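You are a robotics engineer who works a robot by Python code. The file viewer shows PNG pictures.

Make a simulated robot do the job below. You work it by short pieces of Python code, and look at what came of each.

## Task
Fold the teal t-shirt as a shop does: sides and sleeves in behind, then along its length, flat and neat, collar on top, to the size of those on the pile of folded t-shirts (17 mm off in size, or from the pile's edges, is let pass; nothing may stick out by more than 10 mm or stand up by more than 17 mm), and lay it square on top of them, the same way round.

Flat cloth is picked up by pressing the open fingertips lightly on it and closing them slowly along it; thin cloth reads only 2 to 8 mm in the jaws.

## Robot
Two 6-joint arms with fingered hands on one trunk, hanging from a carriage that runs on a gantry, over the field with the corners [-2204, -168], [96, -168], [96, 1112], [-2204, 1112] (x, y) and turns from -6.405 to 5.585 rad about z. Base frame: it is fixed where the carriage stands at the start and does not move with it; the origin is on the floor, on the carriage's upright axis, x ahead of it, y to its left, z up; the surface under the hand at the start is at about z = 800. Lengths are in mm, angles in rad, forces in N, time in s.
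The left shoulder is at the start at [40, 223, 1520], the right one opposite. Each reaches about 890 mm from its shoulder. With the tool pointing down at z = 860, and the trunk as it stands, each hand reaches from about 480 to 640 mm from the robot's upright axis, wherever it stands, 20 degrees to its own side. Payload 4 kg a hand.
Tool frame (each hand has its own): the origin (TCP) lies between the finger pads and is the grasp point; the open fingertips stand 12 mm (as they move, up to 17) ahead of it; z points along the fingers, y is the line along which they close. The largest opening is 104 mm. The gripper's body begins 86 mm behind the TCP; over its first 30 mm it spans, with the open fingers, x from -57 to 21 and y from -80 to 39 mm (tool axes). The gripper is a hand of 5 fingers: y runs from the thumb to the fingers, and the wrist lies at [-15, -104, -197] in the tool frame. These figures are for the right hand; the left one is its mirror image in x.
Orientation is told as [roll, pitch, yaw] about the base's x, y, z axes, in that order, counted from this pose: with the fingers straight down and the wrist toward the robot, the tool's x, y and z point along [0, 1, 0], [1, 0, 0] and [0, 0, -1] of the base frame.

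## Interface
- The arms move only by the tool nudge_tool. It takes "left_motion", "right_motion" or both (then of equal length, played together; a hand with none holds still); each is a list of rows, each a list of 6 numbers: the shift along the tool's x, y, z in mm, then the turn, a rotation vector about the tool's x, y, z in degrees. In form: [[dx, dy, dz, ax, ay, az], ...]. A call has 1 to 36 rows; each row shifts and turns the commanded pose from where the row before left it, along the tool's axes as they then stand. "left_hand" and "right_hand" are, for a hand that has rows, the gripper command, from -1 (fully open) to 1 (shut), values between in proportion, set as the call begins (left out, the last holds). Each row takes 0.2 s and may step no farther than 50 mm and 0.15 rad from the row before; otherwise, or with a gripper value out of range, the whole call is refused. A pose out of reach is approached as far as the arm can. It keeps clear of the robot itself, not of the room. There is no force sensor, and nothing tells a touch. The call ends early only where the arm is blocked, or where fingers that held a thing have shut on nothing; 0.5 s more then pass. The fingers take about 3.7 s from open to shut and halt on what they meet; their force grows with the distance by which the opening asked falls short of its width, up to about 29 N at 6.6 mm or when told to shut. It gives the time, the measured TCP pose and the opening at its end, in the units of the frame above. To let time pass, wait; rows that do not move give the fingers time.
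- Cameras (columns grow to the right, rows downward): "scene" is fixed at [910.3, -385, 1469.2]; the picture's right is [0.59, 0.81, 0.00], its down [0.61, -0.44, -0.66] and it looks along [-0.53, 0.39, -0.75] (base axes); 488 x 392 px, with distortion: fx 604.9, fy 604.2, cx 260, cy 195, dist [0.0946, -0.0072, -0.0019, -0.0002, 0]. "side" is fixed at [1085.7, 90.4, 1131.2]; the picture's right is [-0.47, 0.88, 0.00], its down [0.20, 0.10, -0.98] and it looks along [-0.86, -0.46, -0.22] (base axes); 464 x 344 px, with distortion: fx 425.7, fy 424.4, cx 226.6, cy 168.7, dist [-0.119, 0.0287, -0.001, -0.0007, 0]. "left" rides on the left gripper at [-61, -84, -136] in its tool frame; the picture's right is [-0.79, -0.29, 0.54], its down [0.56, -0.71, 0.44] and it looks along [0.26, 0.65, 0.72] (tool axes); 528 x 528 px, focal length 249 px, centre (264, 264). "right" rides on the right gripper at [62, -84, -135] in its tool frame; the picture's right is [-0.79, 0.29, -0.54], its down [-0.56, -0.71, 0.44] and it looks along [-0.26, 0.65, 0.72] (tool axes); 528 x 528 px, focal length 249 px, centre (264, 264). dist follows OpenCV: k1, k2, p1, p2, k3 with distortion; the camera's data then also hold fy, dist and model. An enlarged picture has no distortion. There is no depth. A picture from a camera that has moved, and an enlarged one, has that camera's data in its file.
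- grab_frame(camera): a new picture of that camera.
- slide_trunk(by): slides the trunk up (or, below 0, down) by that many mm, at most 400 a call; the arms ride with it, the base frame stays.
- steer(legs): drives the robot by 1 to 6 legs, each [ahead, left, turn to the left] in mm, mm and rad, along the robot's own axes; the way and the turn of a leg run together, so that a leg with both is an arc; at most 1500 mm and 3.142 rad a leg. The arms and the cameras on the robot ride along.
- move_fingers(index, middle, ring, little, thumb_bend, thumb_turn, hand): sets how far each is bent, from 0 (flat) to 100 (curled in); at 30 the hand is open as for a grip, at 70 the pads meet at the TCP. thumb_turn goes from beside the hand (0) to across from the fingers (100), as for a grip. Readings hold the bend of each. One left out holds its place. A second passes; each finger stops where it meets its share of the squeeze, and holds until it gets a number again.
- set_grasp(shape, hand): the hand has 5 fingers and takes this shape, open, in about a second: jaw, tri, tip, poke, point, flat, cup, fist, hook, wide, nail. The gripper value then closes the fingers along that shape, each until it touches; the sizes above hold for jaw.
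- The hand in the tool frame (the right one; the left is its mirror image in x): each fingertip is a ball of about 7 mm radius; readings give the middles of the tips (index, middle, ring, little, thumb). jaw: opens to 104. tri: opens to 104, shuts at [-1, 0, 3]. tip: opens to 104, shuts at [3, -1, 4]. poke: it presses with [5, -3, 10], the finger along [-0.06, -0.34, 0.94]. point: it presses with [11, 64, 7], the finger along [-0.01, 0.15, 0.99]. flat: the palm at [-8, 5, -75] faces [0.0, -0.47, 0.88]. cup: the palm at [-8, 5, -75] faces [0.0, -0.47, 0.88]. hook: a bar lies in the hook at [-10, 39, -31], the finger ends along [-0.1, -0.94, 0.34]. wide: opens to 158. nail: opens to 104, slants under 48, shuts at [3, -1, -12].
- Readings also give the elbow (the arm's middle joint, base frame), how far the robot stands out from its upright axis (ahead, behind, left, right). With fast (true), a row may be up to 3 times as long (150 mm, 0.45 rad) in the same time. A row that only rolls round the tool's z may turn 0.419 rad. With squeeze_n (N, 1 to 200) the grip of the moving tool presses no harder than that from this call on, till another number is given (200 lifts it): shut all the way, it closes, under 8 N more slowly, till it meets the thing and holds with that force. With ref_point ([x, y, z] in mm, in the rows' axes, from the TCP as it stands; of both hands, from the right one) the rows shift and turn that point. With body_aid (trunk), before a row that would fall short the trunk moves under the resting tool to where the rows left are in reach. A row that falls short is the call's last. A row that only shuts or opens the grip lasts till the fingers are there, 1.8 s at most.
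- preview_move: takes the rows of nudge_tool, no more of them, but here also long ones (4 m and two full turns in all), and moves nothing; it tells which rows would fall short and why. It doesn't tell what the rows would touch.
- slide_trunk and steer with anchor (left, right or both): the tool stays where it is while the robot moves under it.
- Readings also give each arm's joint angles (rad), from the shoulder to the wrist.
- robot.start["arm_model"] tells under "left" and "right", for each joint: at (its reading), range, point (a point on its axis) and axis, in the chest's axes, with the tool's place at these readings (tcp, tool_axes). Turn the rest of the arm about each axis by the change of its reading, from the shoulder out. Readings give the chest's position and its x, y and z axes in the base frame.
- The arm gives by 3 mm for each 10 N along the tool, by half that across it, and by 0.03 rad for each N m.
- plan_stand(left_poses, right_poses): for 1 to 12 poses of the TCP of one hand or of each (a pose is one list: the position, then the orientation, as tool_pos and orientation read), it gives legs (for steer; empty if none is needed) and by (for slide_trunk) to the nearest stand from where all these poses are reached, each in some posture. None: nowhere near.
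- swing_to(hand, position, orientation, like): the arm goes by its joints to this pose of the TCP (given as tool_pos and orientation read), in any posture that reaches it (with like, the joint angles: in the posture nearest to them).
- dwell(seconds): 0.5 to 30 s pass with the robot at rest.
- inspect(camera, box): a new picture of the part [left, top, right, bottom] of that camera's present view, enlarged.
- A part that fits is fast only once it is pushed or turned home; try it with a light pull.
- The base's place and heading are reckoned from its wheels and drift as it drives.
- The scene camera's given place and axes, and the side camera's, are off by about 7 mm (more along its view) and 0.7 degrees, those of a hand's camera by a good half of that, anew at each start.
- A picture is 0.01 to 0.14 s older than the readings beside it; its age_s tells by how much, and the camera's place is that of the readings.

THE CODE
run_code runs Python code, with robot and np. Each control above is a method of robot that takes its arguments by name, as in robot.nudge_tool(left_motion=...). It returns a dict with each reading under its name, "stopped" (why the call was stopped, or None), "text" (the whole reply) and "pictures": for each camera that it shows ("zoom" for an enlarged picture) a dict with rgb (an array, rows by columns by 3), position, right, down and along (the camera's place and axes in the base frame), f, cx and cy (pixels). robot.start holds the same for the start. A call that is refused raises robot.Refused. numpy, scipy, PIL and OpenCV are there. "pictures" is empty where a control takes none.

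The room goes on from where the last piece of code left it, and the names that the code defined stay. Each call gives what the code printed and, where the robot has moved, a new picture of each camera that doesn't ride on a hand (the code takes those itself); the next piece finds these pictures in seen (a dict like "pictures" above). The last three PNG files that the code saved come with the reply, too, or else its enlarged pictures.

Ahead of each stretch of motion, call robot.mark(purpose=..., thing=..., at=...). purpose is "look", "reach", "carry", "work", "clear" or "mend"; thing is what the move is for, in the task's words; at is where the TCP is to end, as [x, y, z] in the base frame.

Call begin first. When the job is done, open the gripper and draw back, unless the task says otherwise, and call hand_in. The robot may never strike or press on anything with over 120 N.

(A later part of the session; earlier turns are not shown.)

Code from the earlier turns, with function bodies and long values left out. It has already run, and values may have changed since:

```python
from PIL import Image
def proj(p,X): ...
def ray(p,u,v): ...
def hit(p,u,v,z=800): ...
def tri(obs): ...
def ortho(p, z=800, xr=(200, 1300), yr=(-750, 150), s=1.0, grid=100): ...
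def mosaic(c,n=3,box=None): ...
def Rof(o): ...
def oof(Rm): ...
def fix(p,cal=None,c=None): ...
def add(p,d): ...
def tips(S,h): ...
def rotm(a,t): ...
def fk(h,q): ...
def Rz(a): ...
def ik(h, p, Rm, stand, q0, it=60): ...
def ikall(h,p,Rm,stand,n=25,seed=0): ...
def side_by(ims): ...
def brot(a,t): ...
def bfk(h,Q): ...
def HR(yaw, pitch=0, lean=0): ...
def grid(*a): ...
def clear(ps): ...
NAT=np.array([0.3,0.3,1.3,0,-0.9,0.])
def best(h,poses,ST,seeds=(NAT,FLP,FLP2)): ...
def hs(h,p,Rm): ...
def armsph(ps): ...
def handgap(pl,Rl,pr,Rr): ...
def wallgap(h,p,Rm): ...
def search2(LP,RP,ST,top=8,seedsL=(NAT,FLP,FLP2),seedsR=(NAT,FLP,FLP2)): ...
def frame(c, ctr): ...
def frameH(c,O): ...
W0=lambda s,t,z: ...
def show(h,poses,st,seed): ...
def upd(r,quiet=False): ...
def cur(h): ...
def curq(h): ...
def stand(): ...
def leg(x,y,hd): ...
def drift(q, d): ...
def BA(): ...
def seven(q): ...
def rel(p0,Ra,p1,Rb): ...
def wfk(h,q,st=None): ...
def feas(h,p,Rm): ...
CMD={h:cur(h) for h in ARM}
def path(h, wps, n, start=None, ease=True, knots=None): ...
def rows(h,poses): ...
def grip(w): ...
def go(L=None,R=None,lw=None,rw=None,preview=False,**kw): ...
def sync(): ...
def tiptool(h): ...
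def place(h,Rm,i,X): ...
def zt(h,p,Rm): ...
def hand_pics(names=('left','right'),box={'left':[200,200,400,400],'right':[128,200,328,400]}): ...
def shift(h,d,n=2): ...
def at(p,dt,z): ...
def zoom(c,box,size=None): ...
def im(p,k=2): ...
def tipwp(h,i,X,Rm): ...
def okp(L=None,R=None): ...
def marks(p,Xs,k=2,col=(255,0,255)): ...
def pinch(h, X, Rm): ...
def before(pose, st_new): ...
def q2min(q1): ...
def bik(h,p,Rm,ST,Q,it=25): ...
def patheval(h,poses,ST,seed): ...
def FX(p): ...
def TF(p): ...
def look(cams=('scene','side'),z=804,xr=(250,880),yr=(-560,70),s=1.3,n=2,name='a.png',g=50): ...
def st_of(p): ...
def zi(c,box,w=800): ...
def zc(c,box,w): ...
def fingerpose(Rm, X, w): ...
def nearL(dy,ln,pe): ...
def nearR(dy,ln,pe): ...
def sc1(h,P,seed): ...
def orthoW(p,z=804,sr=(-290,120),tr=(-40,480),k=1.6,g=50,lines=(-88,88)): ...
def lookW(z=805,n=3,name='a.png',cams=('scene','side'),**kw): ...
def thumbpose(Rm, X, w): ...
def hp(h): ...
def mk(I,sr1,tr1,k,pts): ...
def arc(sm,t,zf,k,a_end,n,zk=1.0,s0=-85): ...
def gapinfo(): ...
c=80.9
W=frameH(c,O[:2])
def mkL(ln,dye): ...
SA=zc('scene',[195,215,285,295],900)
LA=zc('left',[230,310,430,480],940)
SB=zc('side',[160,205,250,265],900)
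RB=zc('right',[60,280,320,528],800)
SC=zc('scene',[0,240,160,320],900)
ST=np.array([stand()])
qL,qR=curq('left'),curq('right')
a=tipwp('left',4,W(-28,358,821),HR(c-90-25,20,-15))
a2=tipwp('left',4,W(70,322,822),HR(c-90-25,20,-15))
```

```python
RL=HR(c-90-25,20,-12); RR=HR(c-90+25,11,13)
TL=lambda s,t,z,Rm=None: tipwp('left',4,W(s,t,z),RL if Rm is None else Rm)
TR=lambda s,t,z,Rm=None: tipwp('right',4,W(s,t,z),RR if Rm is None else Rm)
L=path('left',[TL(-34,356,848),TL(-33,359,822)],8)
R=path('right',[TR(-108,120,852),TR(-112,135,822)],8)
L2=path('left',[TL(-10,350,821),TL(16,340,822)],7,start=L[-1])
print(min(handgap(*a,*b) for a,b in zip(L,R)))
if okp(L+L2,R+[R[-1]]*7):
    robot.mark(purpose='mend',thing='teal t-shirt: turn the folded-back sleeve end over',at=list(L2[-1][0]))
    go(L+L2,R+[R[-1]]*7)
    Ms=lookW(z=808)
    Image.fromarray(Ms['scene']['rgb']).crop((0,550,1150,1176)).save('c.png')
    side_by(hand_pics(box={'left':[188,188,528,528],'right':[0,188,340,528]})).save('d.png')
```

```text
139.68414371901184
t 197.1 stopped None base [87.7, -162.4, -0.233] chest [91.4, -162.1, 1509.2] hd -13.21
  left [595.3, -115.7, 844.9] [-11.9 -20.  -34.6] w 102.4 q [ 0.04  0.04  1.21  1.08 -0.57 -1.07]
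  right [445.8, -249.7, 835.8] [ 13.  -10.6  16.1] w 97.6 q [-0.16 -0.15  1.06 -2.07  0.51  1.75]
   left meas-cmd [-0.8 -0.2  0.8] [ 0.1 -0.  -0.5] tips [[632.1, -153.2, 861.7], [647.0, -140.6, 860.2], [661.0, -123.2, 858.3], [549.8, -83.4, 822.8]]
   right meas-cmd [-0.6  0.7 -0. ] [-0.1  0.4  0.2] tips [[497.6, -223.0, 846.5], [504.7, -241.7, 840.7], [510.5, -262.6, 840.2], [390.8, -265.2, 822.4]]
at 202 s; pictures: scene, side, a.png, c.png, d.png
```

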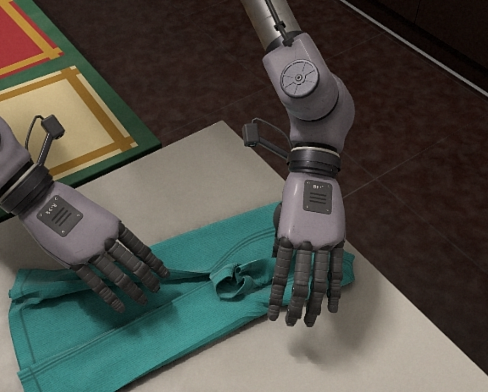

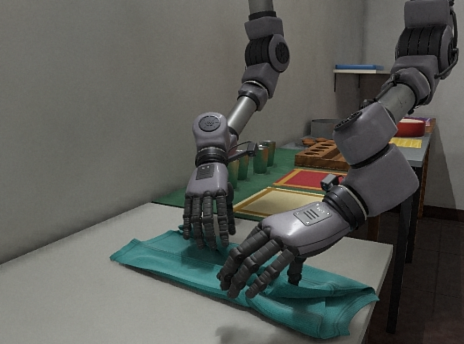

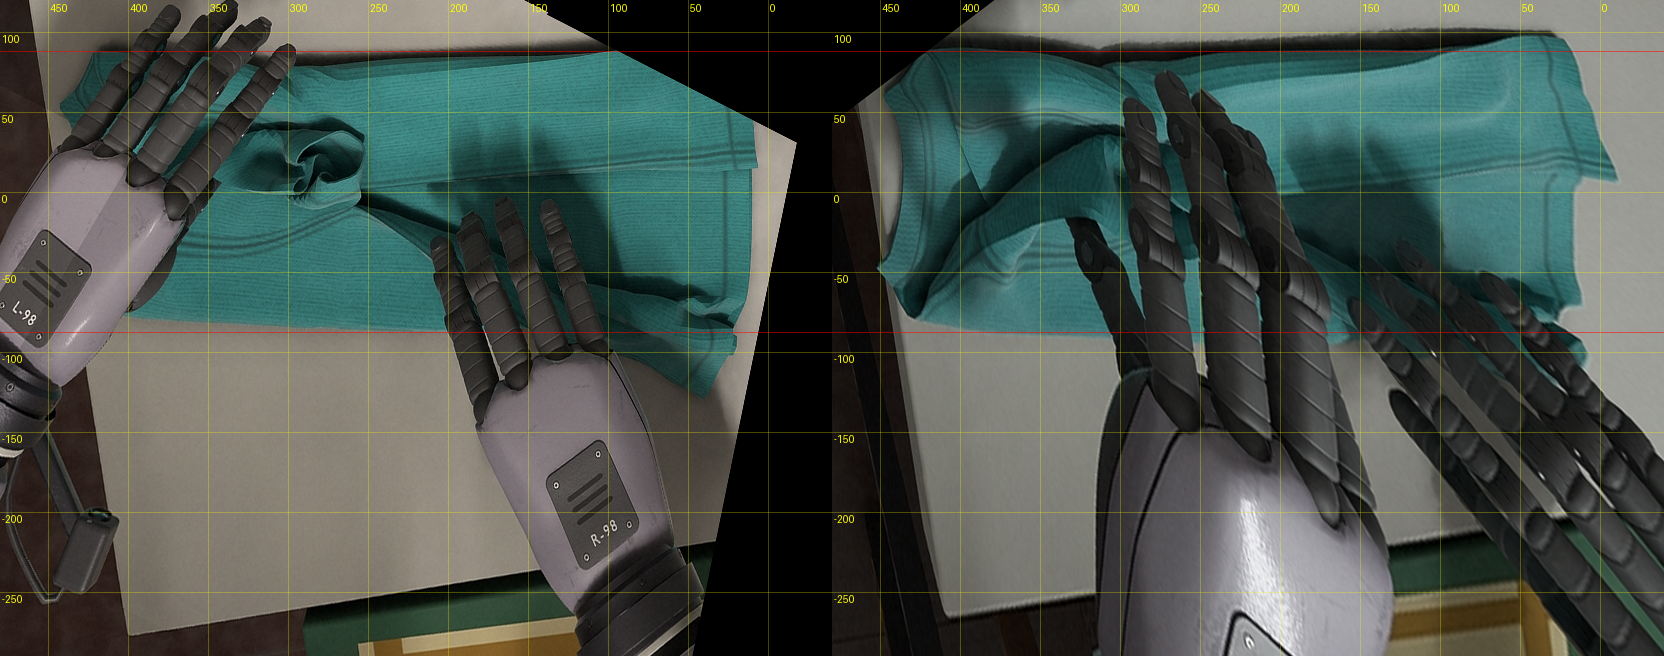

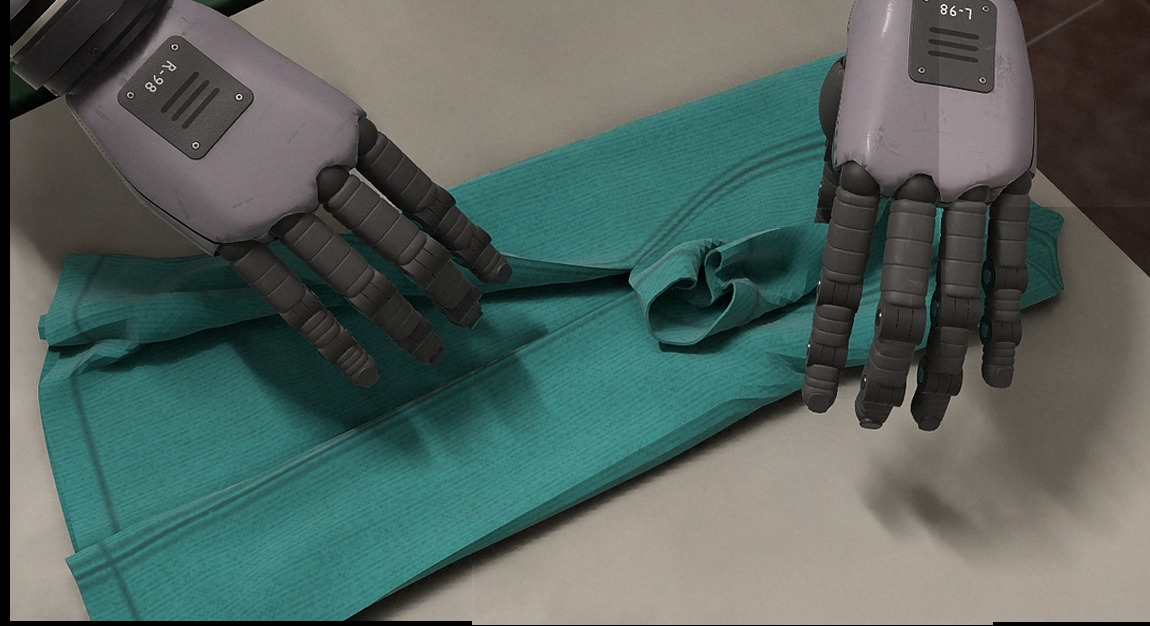

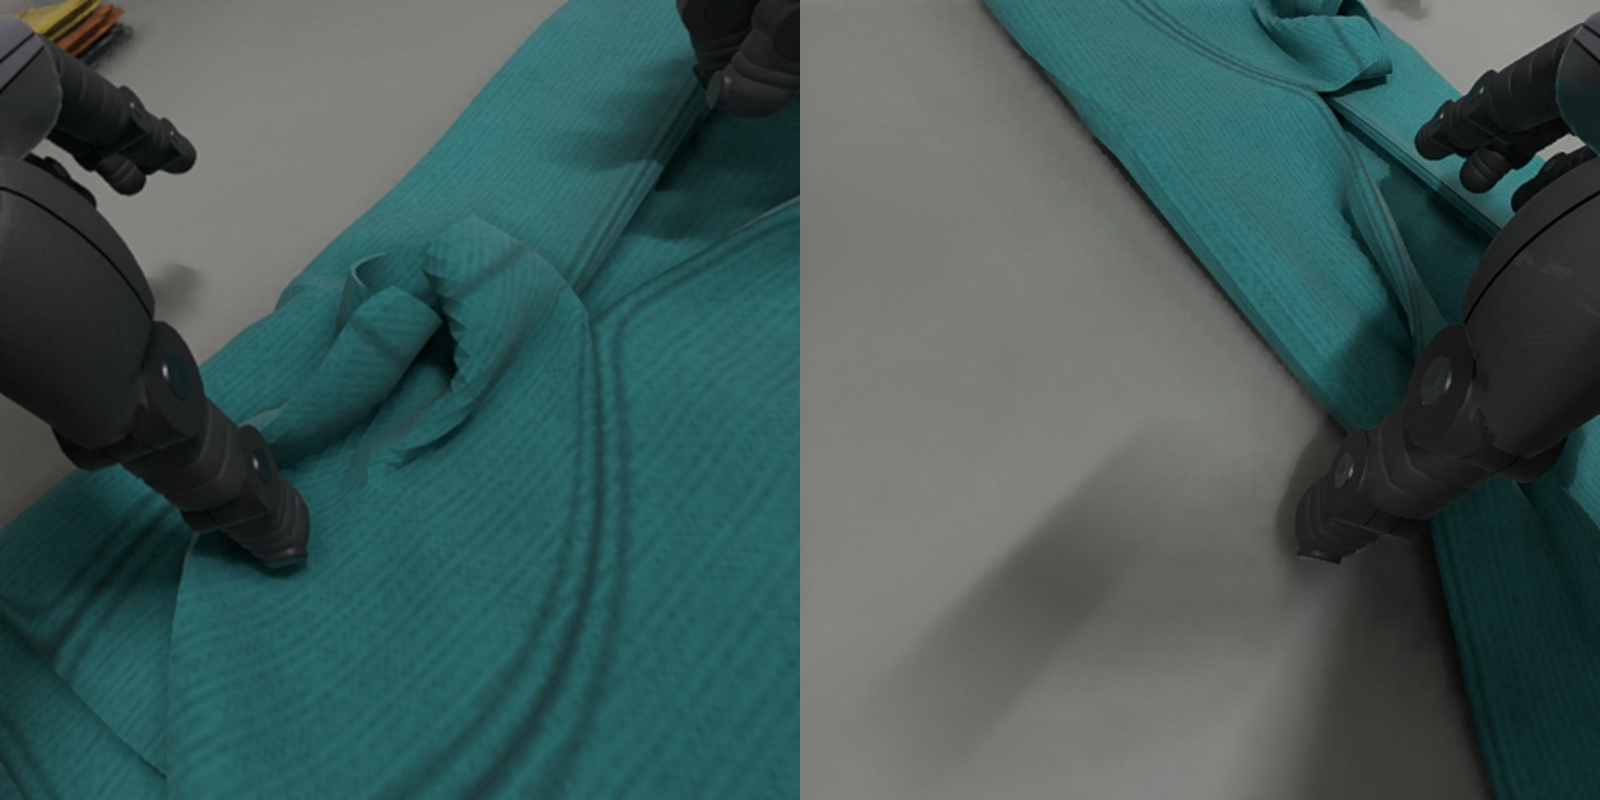

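```python
L=path('left',[TL(36,326,824),TL(58,321,827),TL(76,324,828)],8)
if okp(L):
    go(L)
    Ms=lookW(z=810)
    Image.fromarray(Ms['scene']['rgb']).crop((0,550,1150,1176)).save('c.png')
    side_by([hand_pics(('left',),box={'left':[188,228,488,528]})[0],zi('right',[80,130,280,330],800)[0]]).save('d.png')
```

```text
t 205.7 stopped None base [87.7, -162.4, -0.233] chest [91.3, -162.2, 1509.2] hd -13.21
  left [652.2, -141.3, 850.9] [-11.9 -20.  -34.6] w 102.4 q [ 0.24  0.01  0.98  1.1  -0.55 -1.12]
  right [445.8, -249.7, 835.8] [ 13.  -10.6  16.1] w 97.6 q [-0.16 -0.15  1.06 -2.07  0.51  1.75]
   left meas-cmd [-0.6 -0.5  0.8] [ 0.1 -0.  -0.5] tips [[689.0, -178.8, 867.7], [703.9, -166.2, 866.2], [717.9, -148.8, 864.3], [606.7, -109.0, 828.8]]
at 210 s; pictures: scene, side, a.png, c.png, d.png
```

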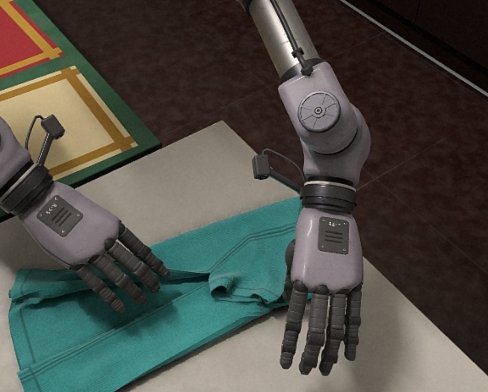

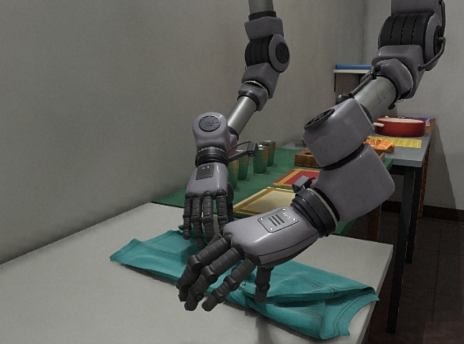

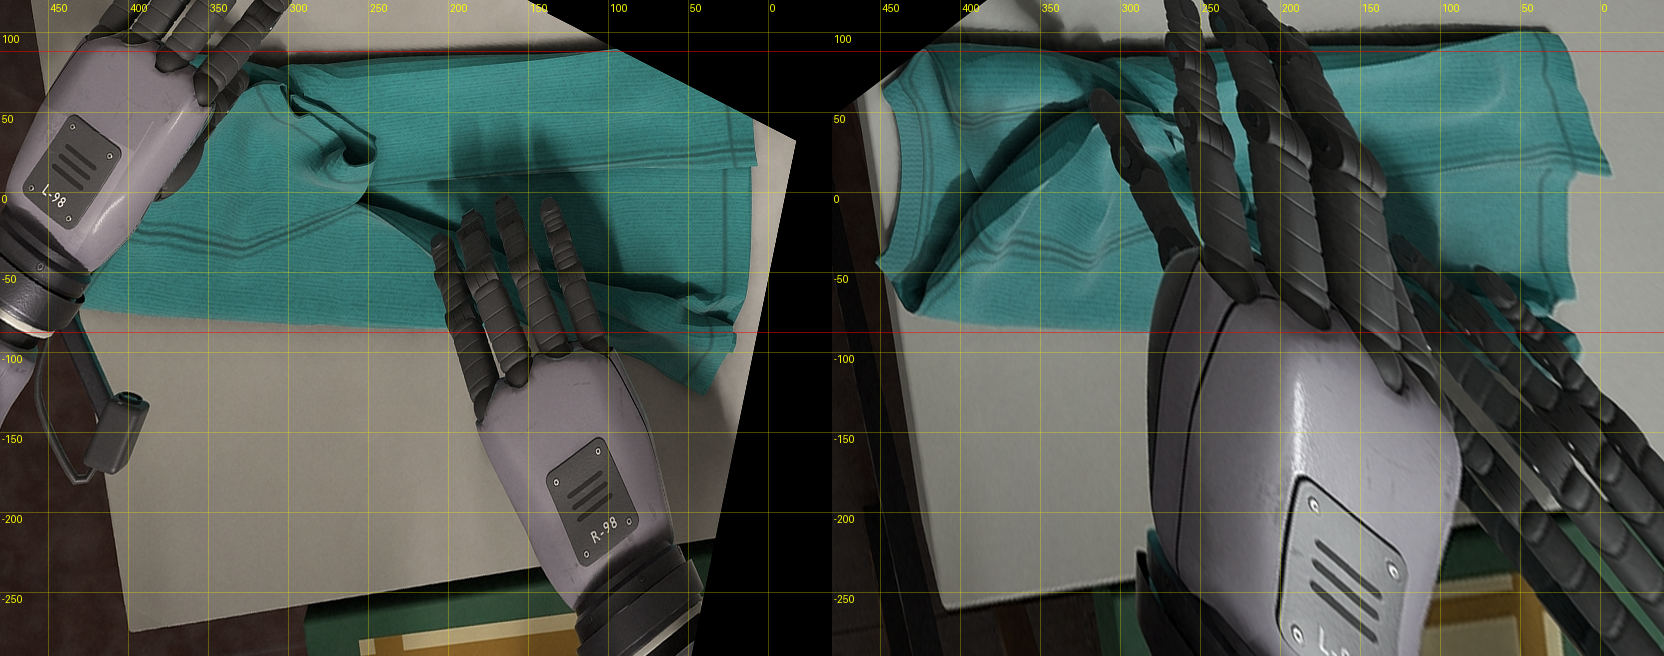

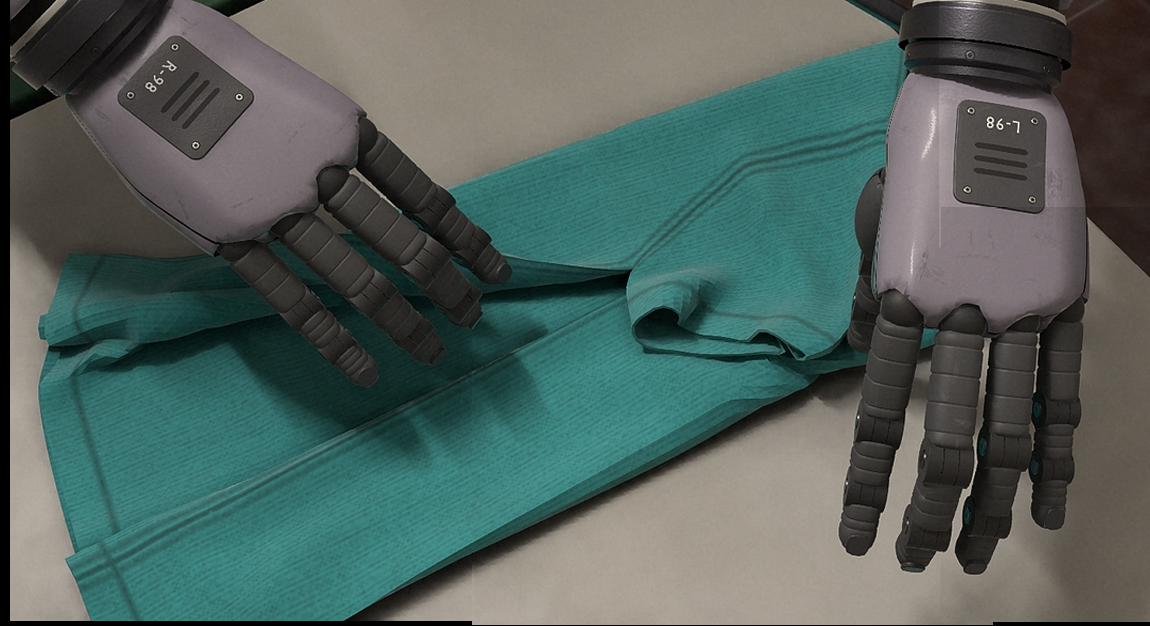

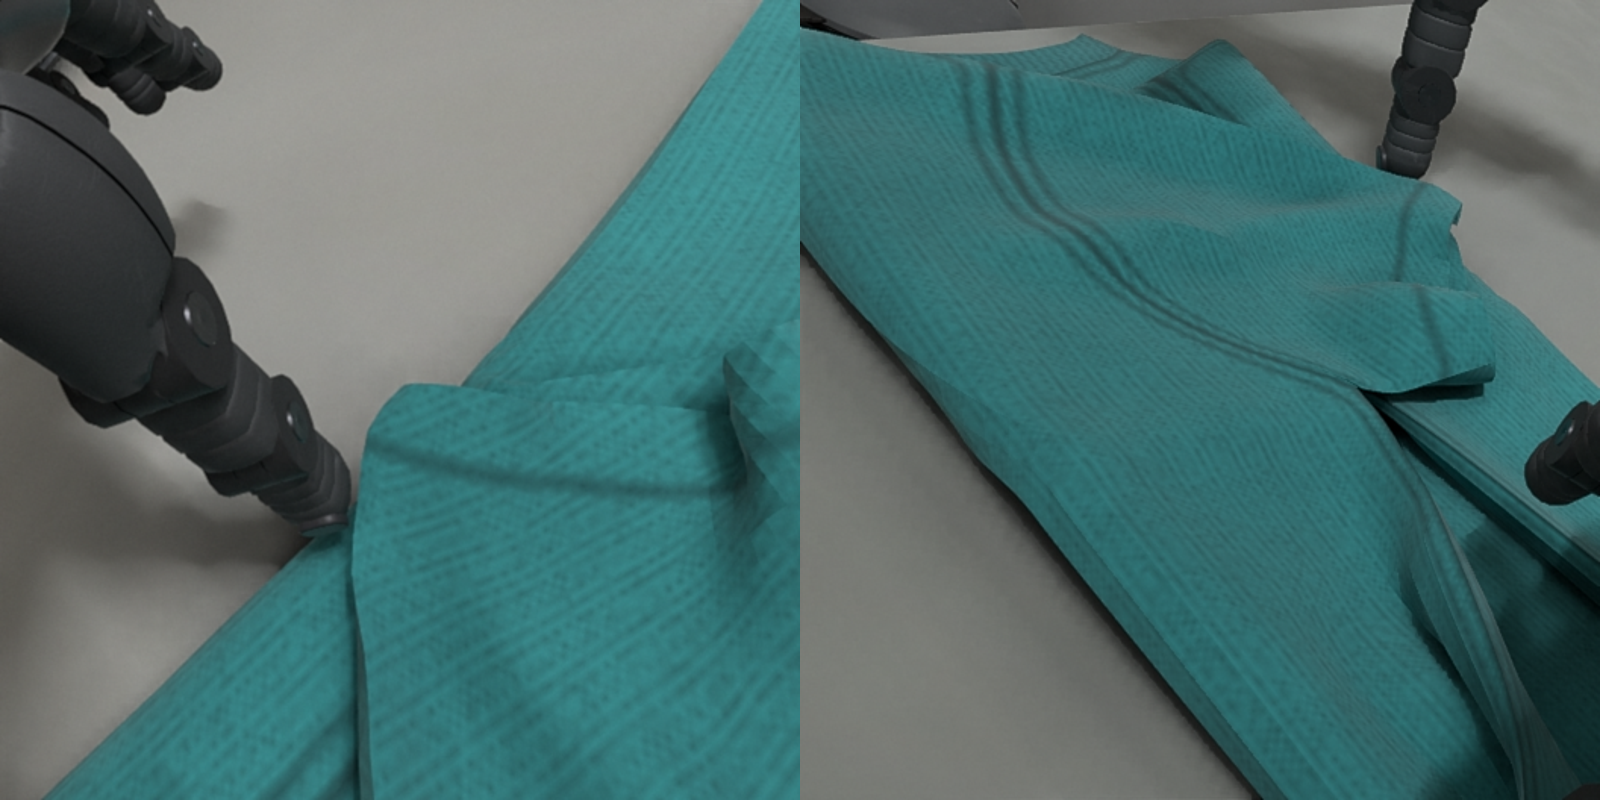

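```python
L=path('left',[TL(68,320,836),TL(52,314,834),TL(50,313,814.5)],6)
R=[CMD['right']]*5+path('right',[TR(-75,131,822),TR(-48,112,821),TR(-38,85,820)],11)
L=L+[L[-1]]*(len(R)-len(L))
print(min(handgap(*a,*b) for a,b in zip(L,R)))
if okp(L,R):
    robot.mark(purpose='mend',thing='teal t-shirt: turn the near hem corner inward',at=list(R[-1][0]))
    go(L,R)
    Ms=lookW(z=810)
    Image.fromarray(Ms['scene']['rgb']).crop((0,550,1150,1176)).save('c.png')
    side_by([zi('left',[280,100,480,300],800)[0],zi('right',[0,228,300,528],800)[0]]).save('d.png')
```

```text
117.33687679497714
t 215.9 stopped None base [87.7, -162.4, -0.233] chest [91.5, -162.1, 1509.2] hd -13.21
  left [624.8, -147.5, 837.4] [-11.9 -20.  -34.6] w 96.3 q [ 0.18 -0.01  1.01  1.11 -0.53 -1.15]
  right [511.6, -311.1, 833.5] [ 13.1 -10.6  16.1] w 97.6 q [ 0.07 -0.06  0.83 -1.95  0.54  1.71]
   left meas-cmd [-0.6  0.   0.8] [ 0.1 -0.  -0.5] tips [[661.6, -185.0, 854.2], [676.5, -172.4, 852.7], [690.5, -155.0, 850.8], [579.8, -116.8, 815.2]]
   right meas-cmd [ 0.   0.4 -0.3] [0.  0.4 0.2] tips [[563.4, -284.4, 844.3], [570.5, -303.1, 838.4], [576.3, -324.0, 837.8], [456.6, -326.6, 820.1]]
at 220 s; pictures: scene, side, a.png, c.png, d.png
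```

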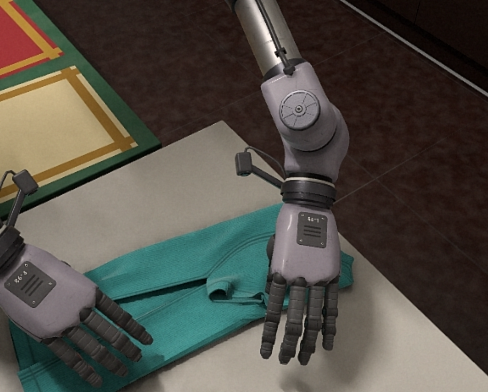

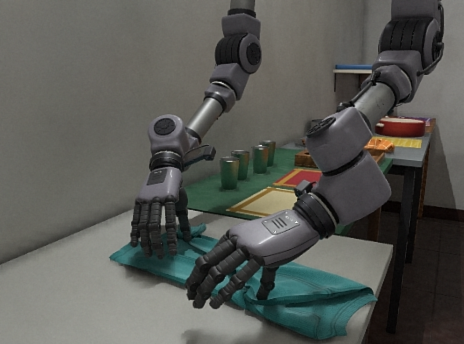

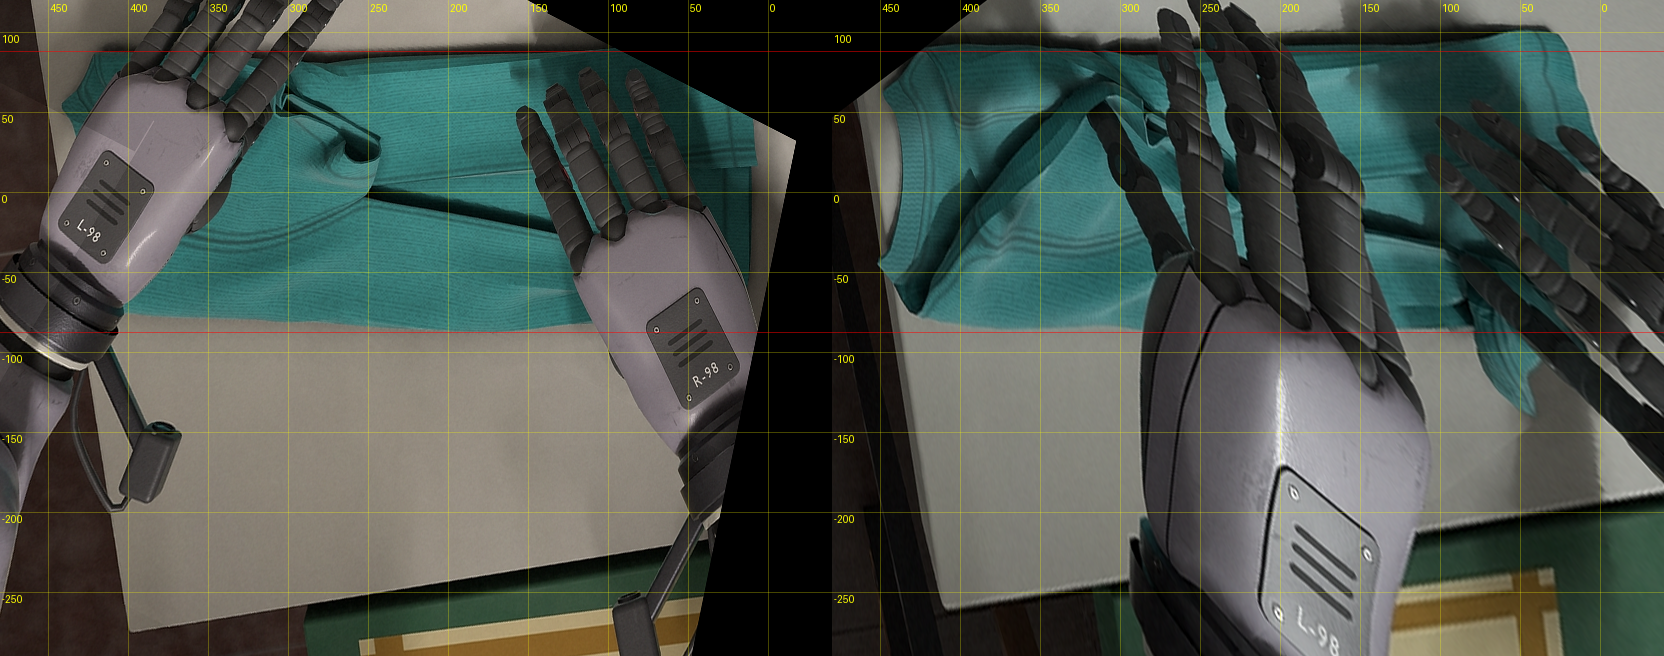

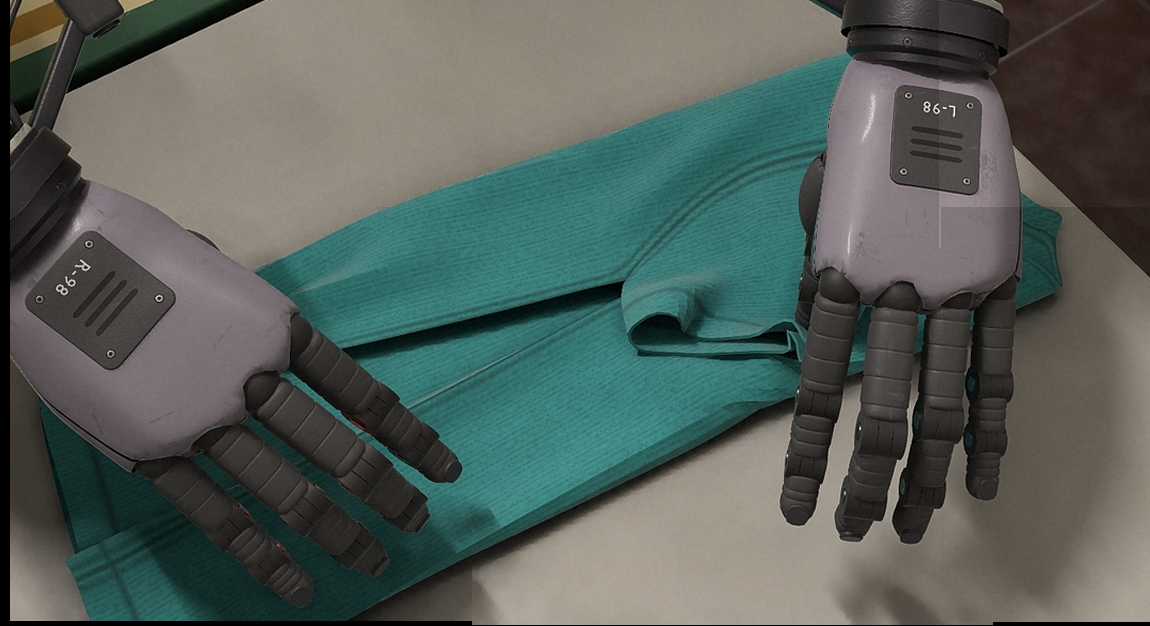

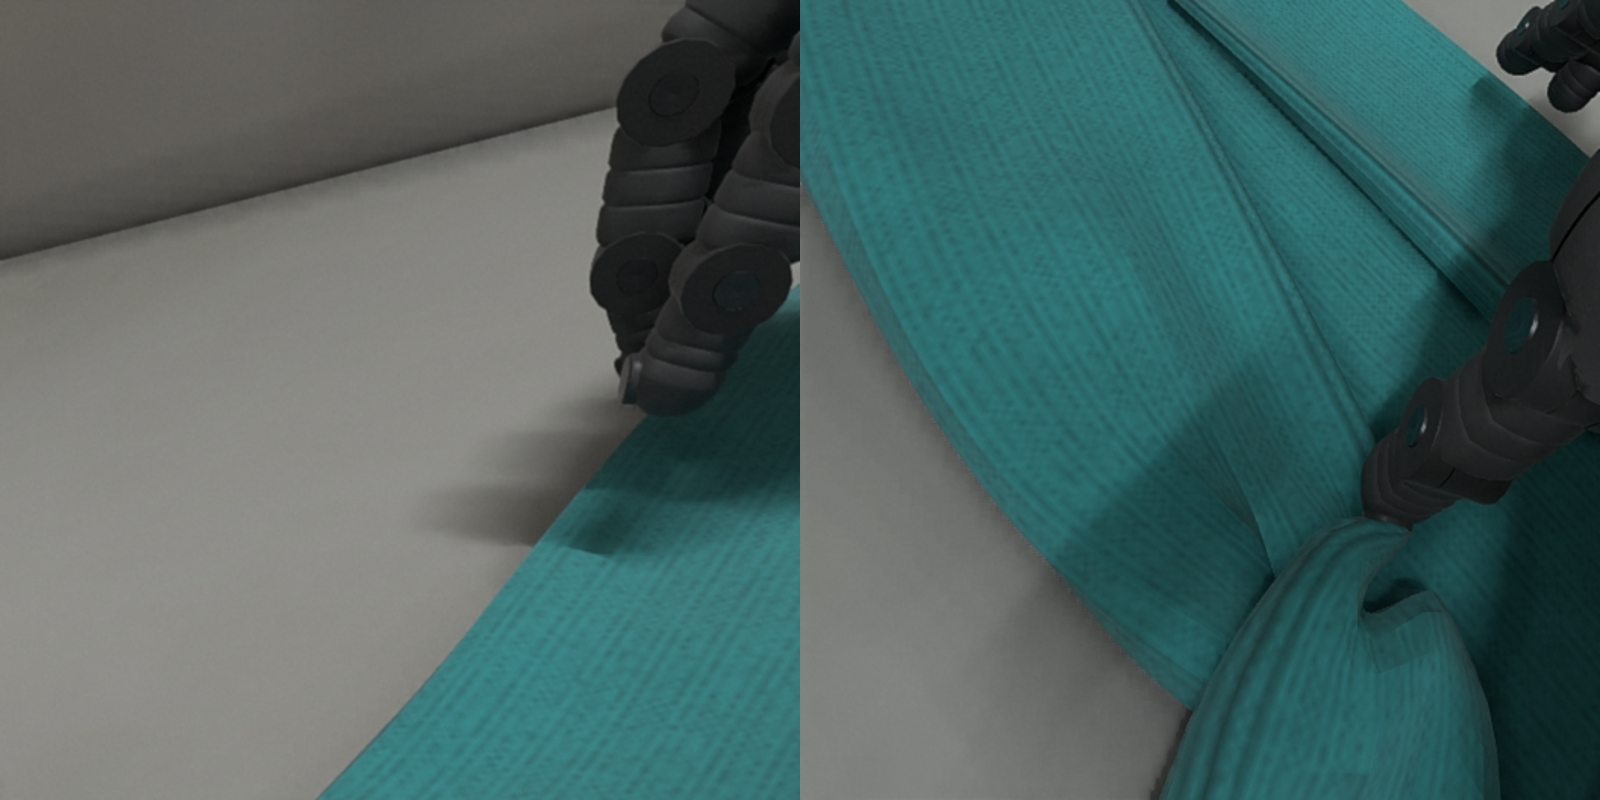

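```python
SB=zc('side',[150,205,240,265],900); RB=zc('right',[60,328,260,528],800)
side_by([Image.fromarray(SB['rgb']),Image.fromarray(RB['rgb'])]).save('b.png')
LB=zc('left',[330,130,528,330],800); Image.fromarray(LB['rgb']).save('c.png')
```

```text
at 223 s; pictures: b.png, c.png
```

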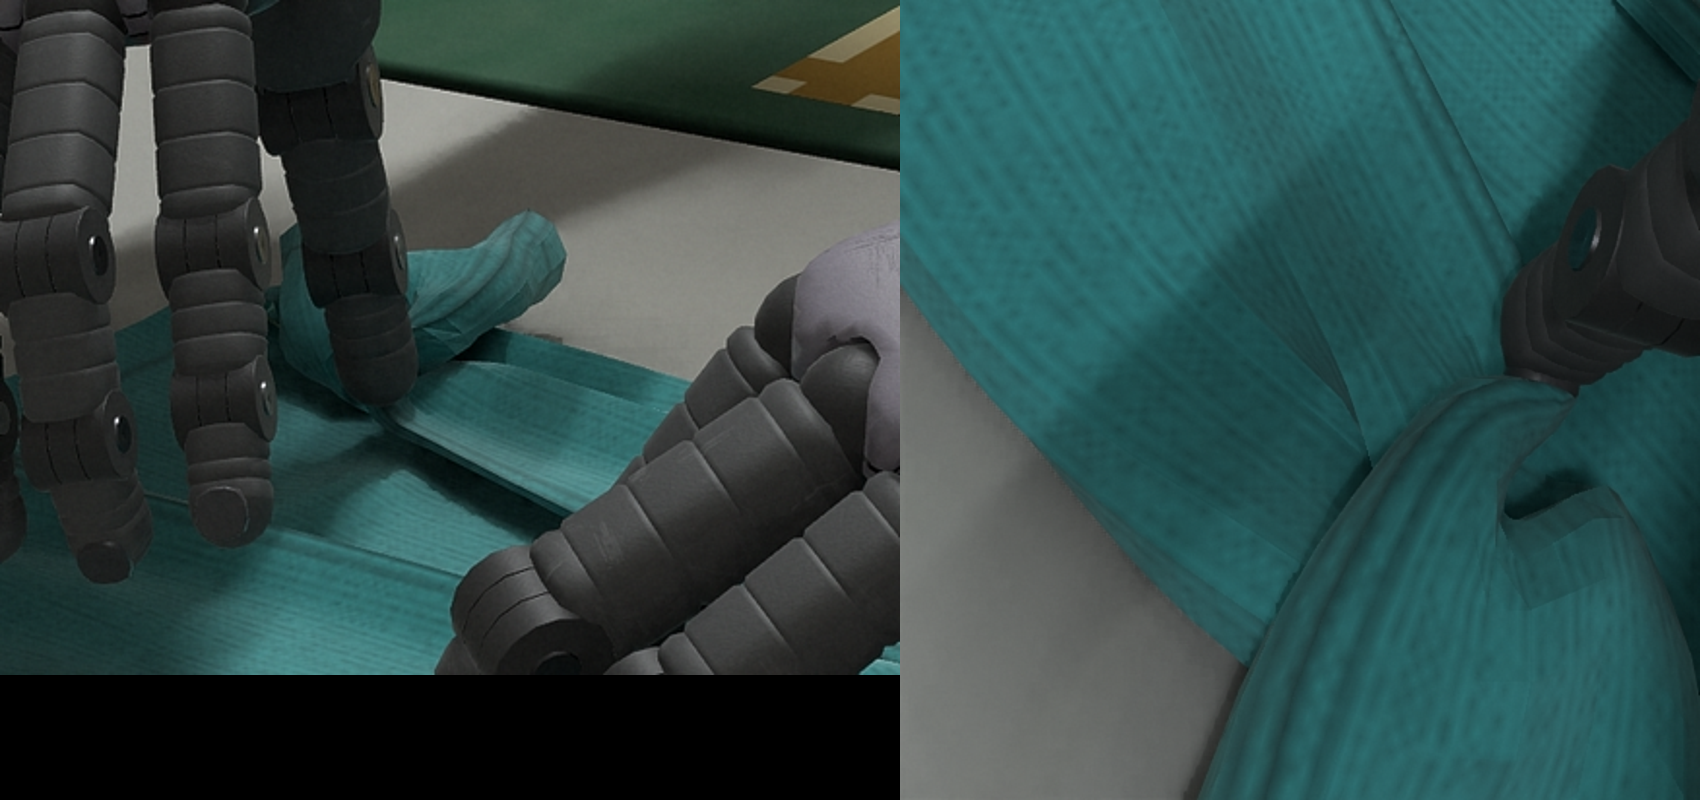

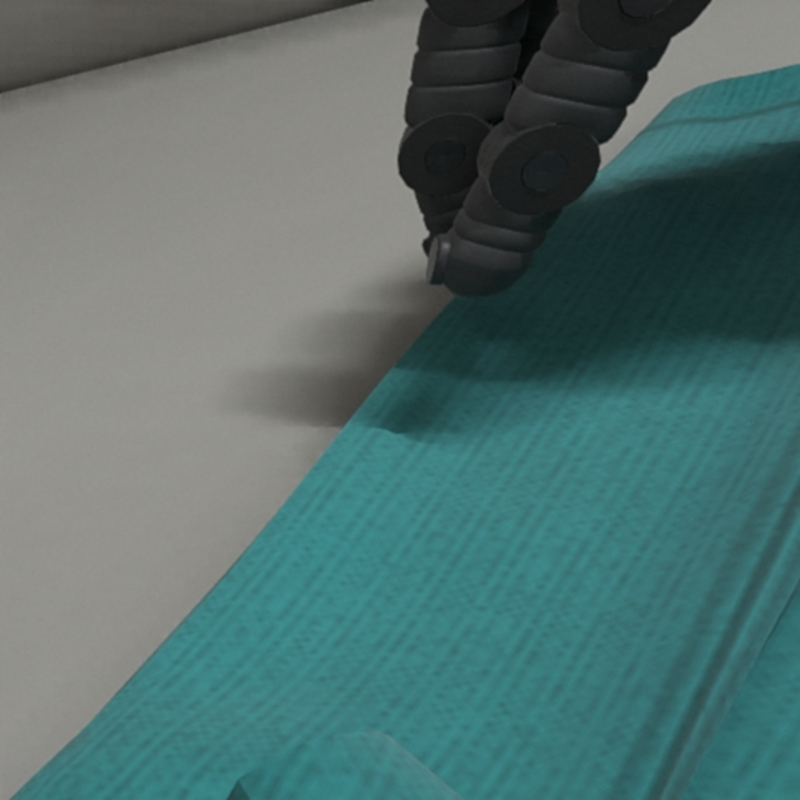

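```python
R=path('right',[TR(-52,98,824),TR(-72,92,823),TR(-76,65,823),TR(-64,42,822),TR(-40,30,821)],16)
if okp(None,R):
    go(None,R)
    Ms=lookW(z=810)
    SB=zc('side',[110,205,230,285],900); RB=zc('right',[0,228,300,528],800)
    side_by([Image.fromarray(SB['rgb']),Image.fromarray(RB['rgb'])]).save('b.png')
```

```text
t 229.1 stopped None base [87.7, -162.4, -0.233] chest [91.4, -162.2, 1509.2] hd -13.21
  left [624.7, -147.7, 837.4] [-11.9 -20.  -34.6] w 98.6 q [ 0.18 -0.01  1.01  1.11 -0.53 -1.15]
  right [500.7, -364.6, 834.7] [ 13.  -10.6  16.1] w 97.6 q [ 0.06  0.03  0.85 -1.86  0.6   1.69]
   right meas-cmd [-0.2  0.9 -0.1] [-0.1  0.4  0.2] tips [[552.5, -337.9, 845.4], [559.6, -356.6, 839.6], [565.4, -377.5, 839.1], [445.7, -380.1, 821.3]]
at 233 s; pictures: scene, side, a.png, b.png
```

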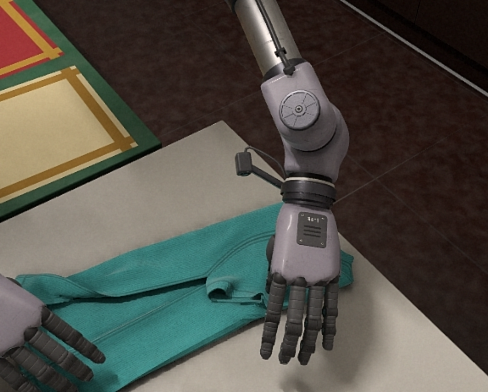

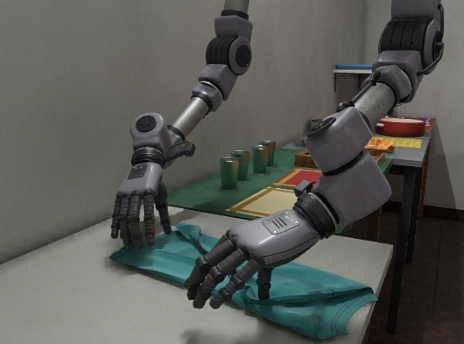

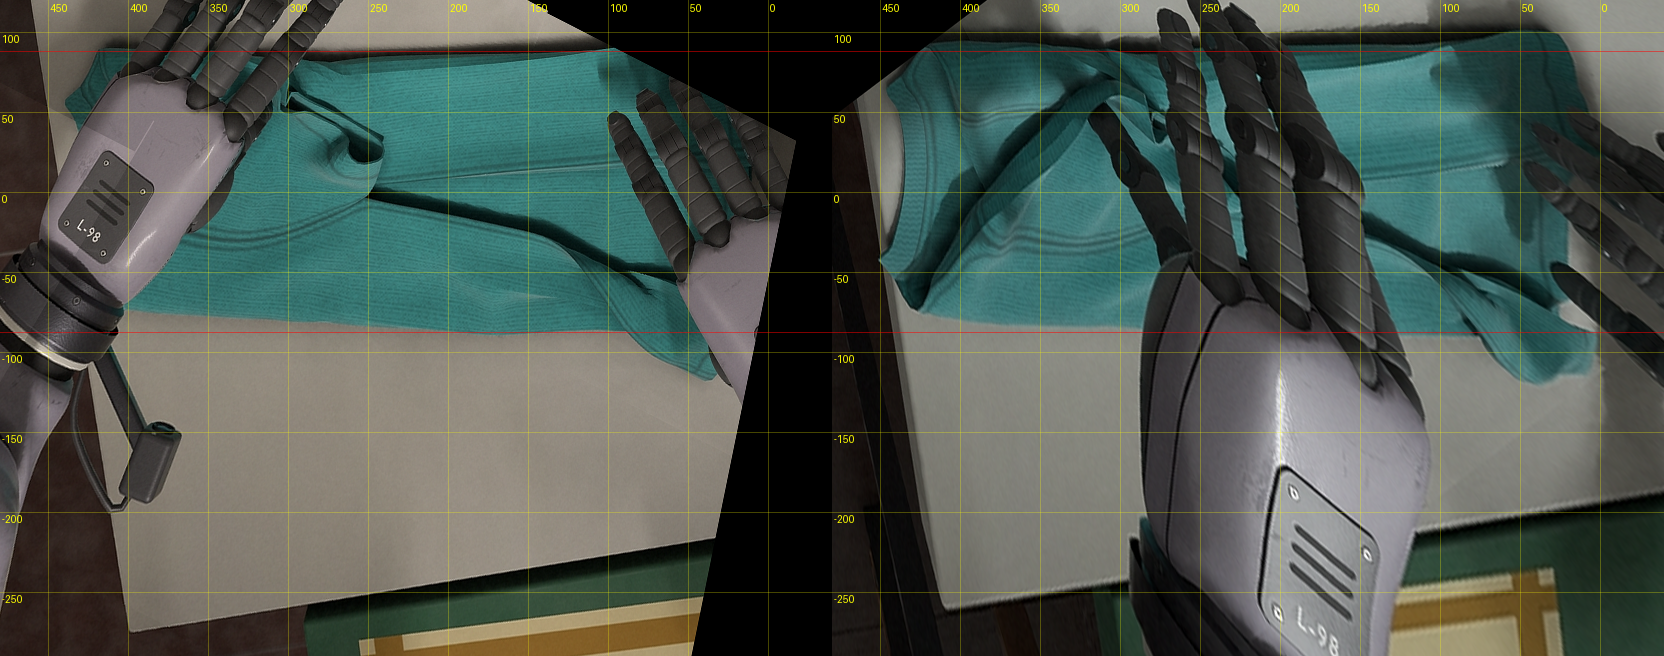

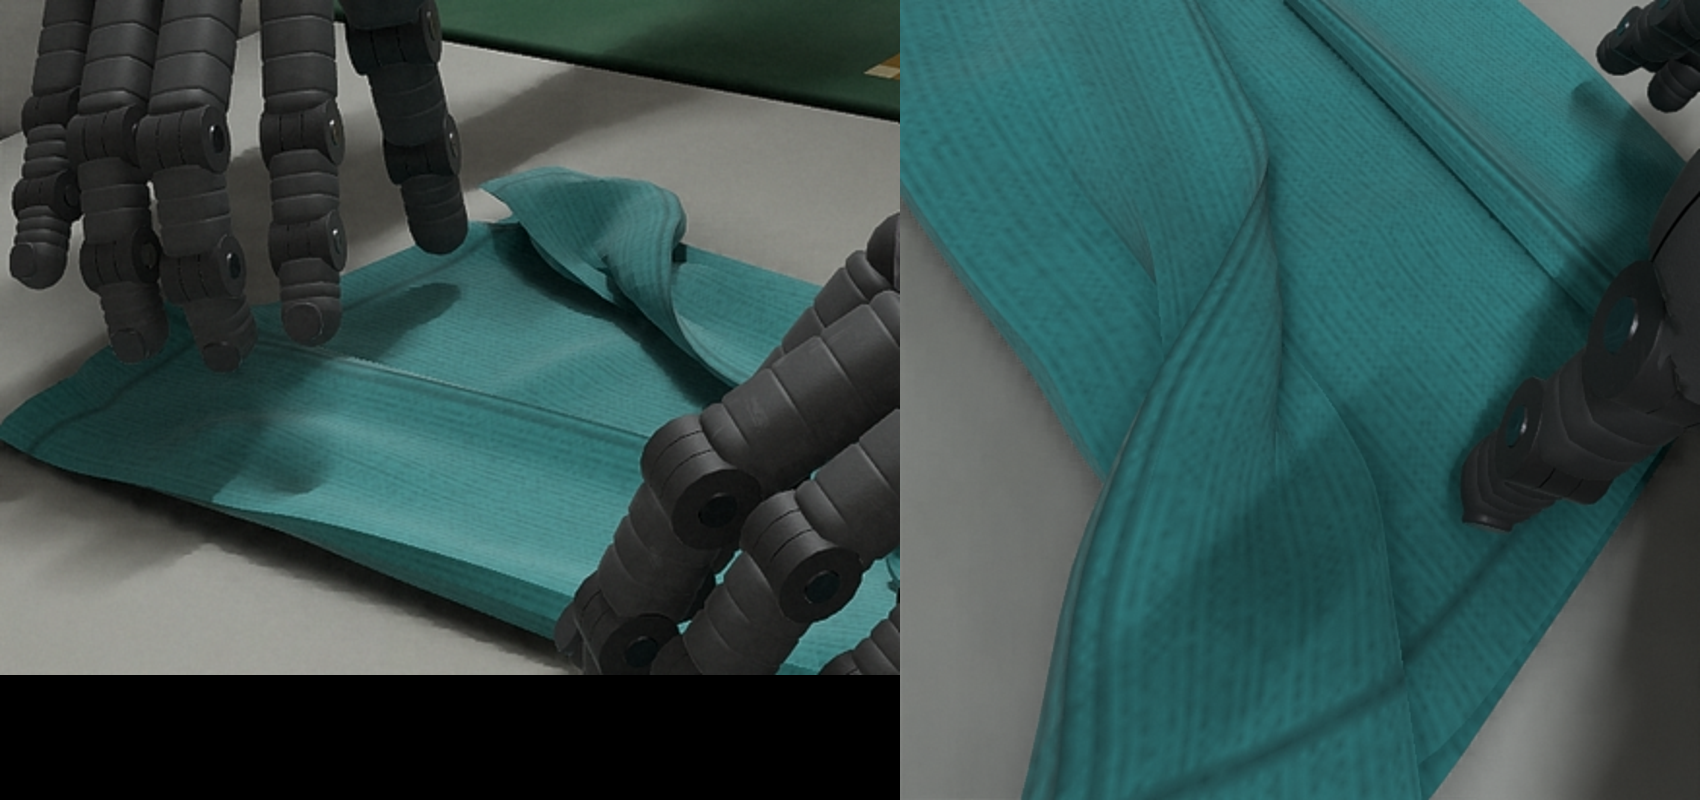

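```python
SC=zc('scene',[0,250,110,320],1100); Image.fromarray(SC['rgb']).save('c.png')
RF=TF(hp('right'))
side_by([orthoW(SC,812,(-140,-10),(0,160),5,10),orthoW(RF,812,(-140,-10),(0,160),5,10)]).save('a.png')
print(st_of(RF['position']),st_of(SC['position']),st_of(SB['position']))
orthoW(SB,812,(-140,-10),(0,160),5,10).save('b.png')
```

```text
[-98.3  33.2 962.3] [ 424.4  105.1 1472.1] [ 521.7  597.2 1129.6]
at 236 s; pictures: c.png, a.png, b.png
```

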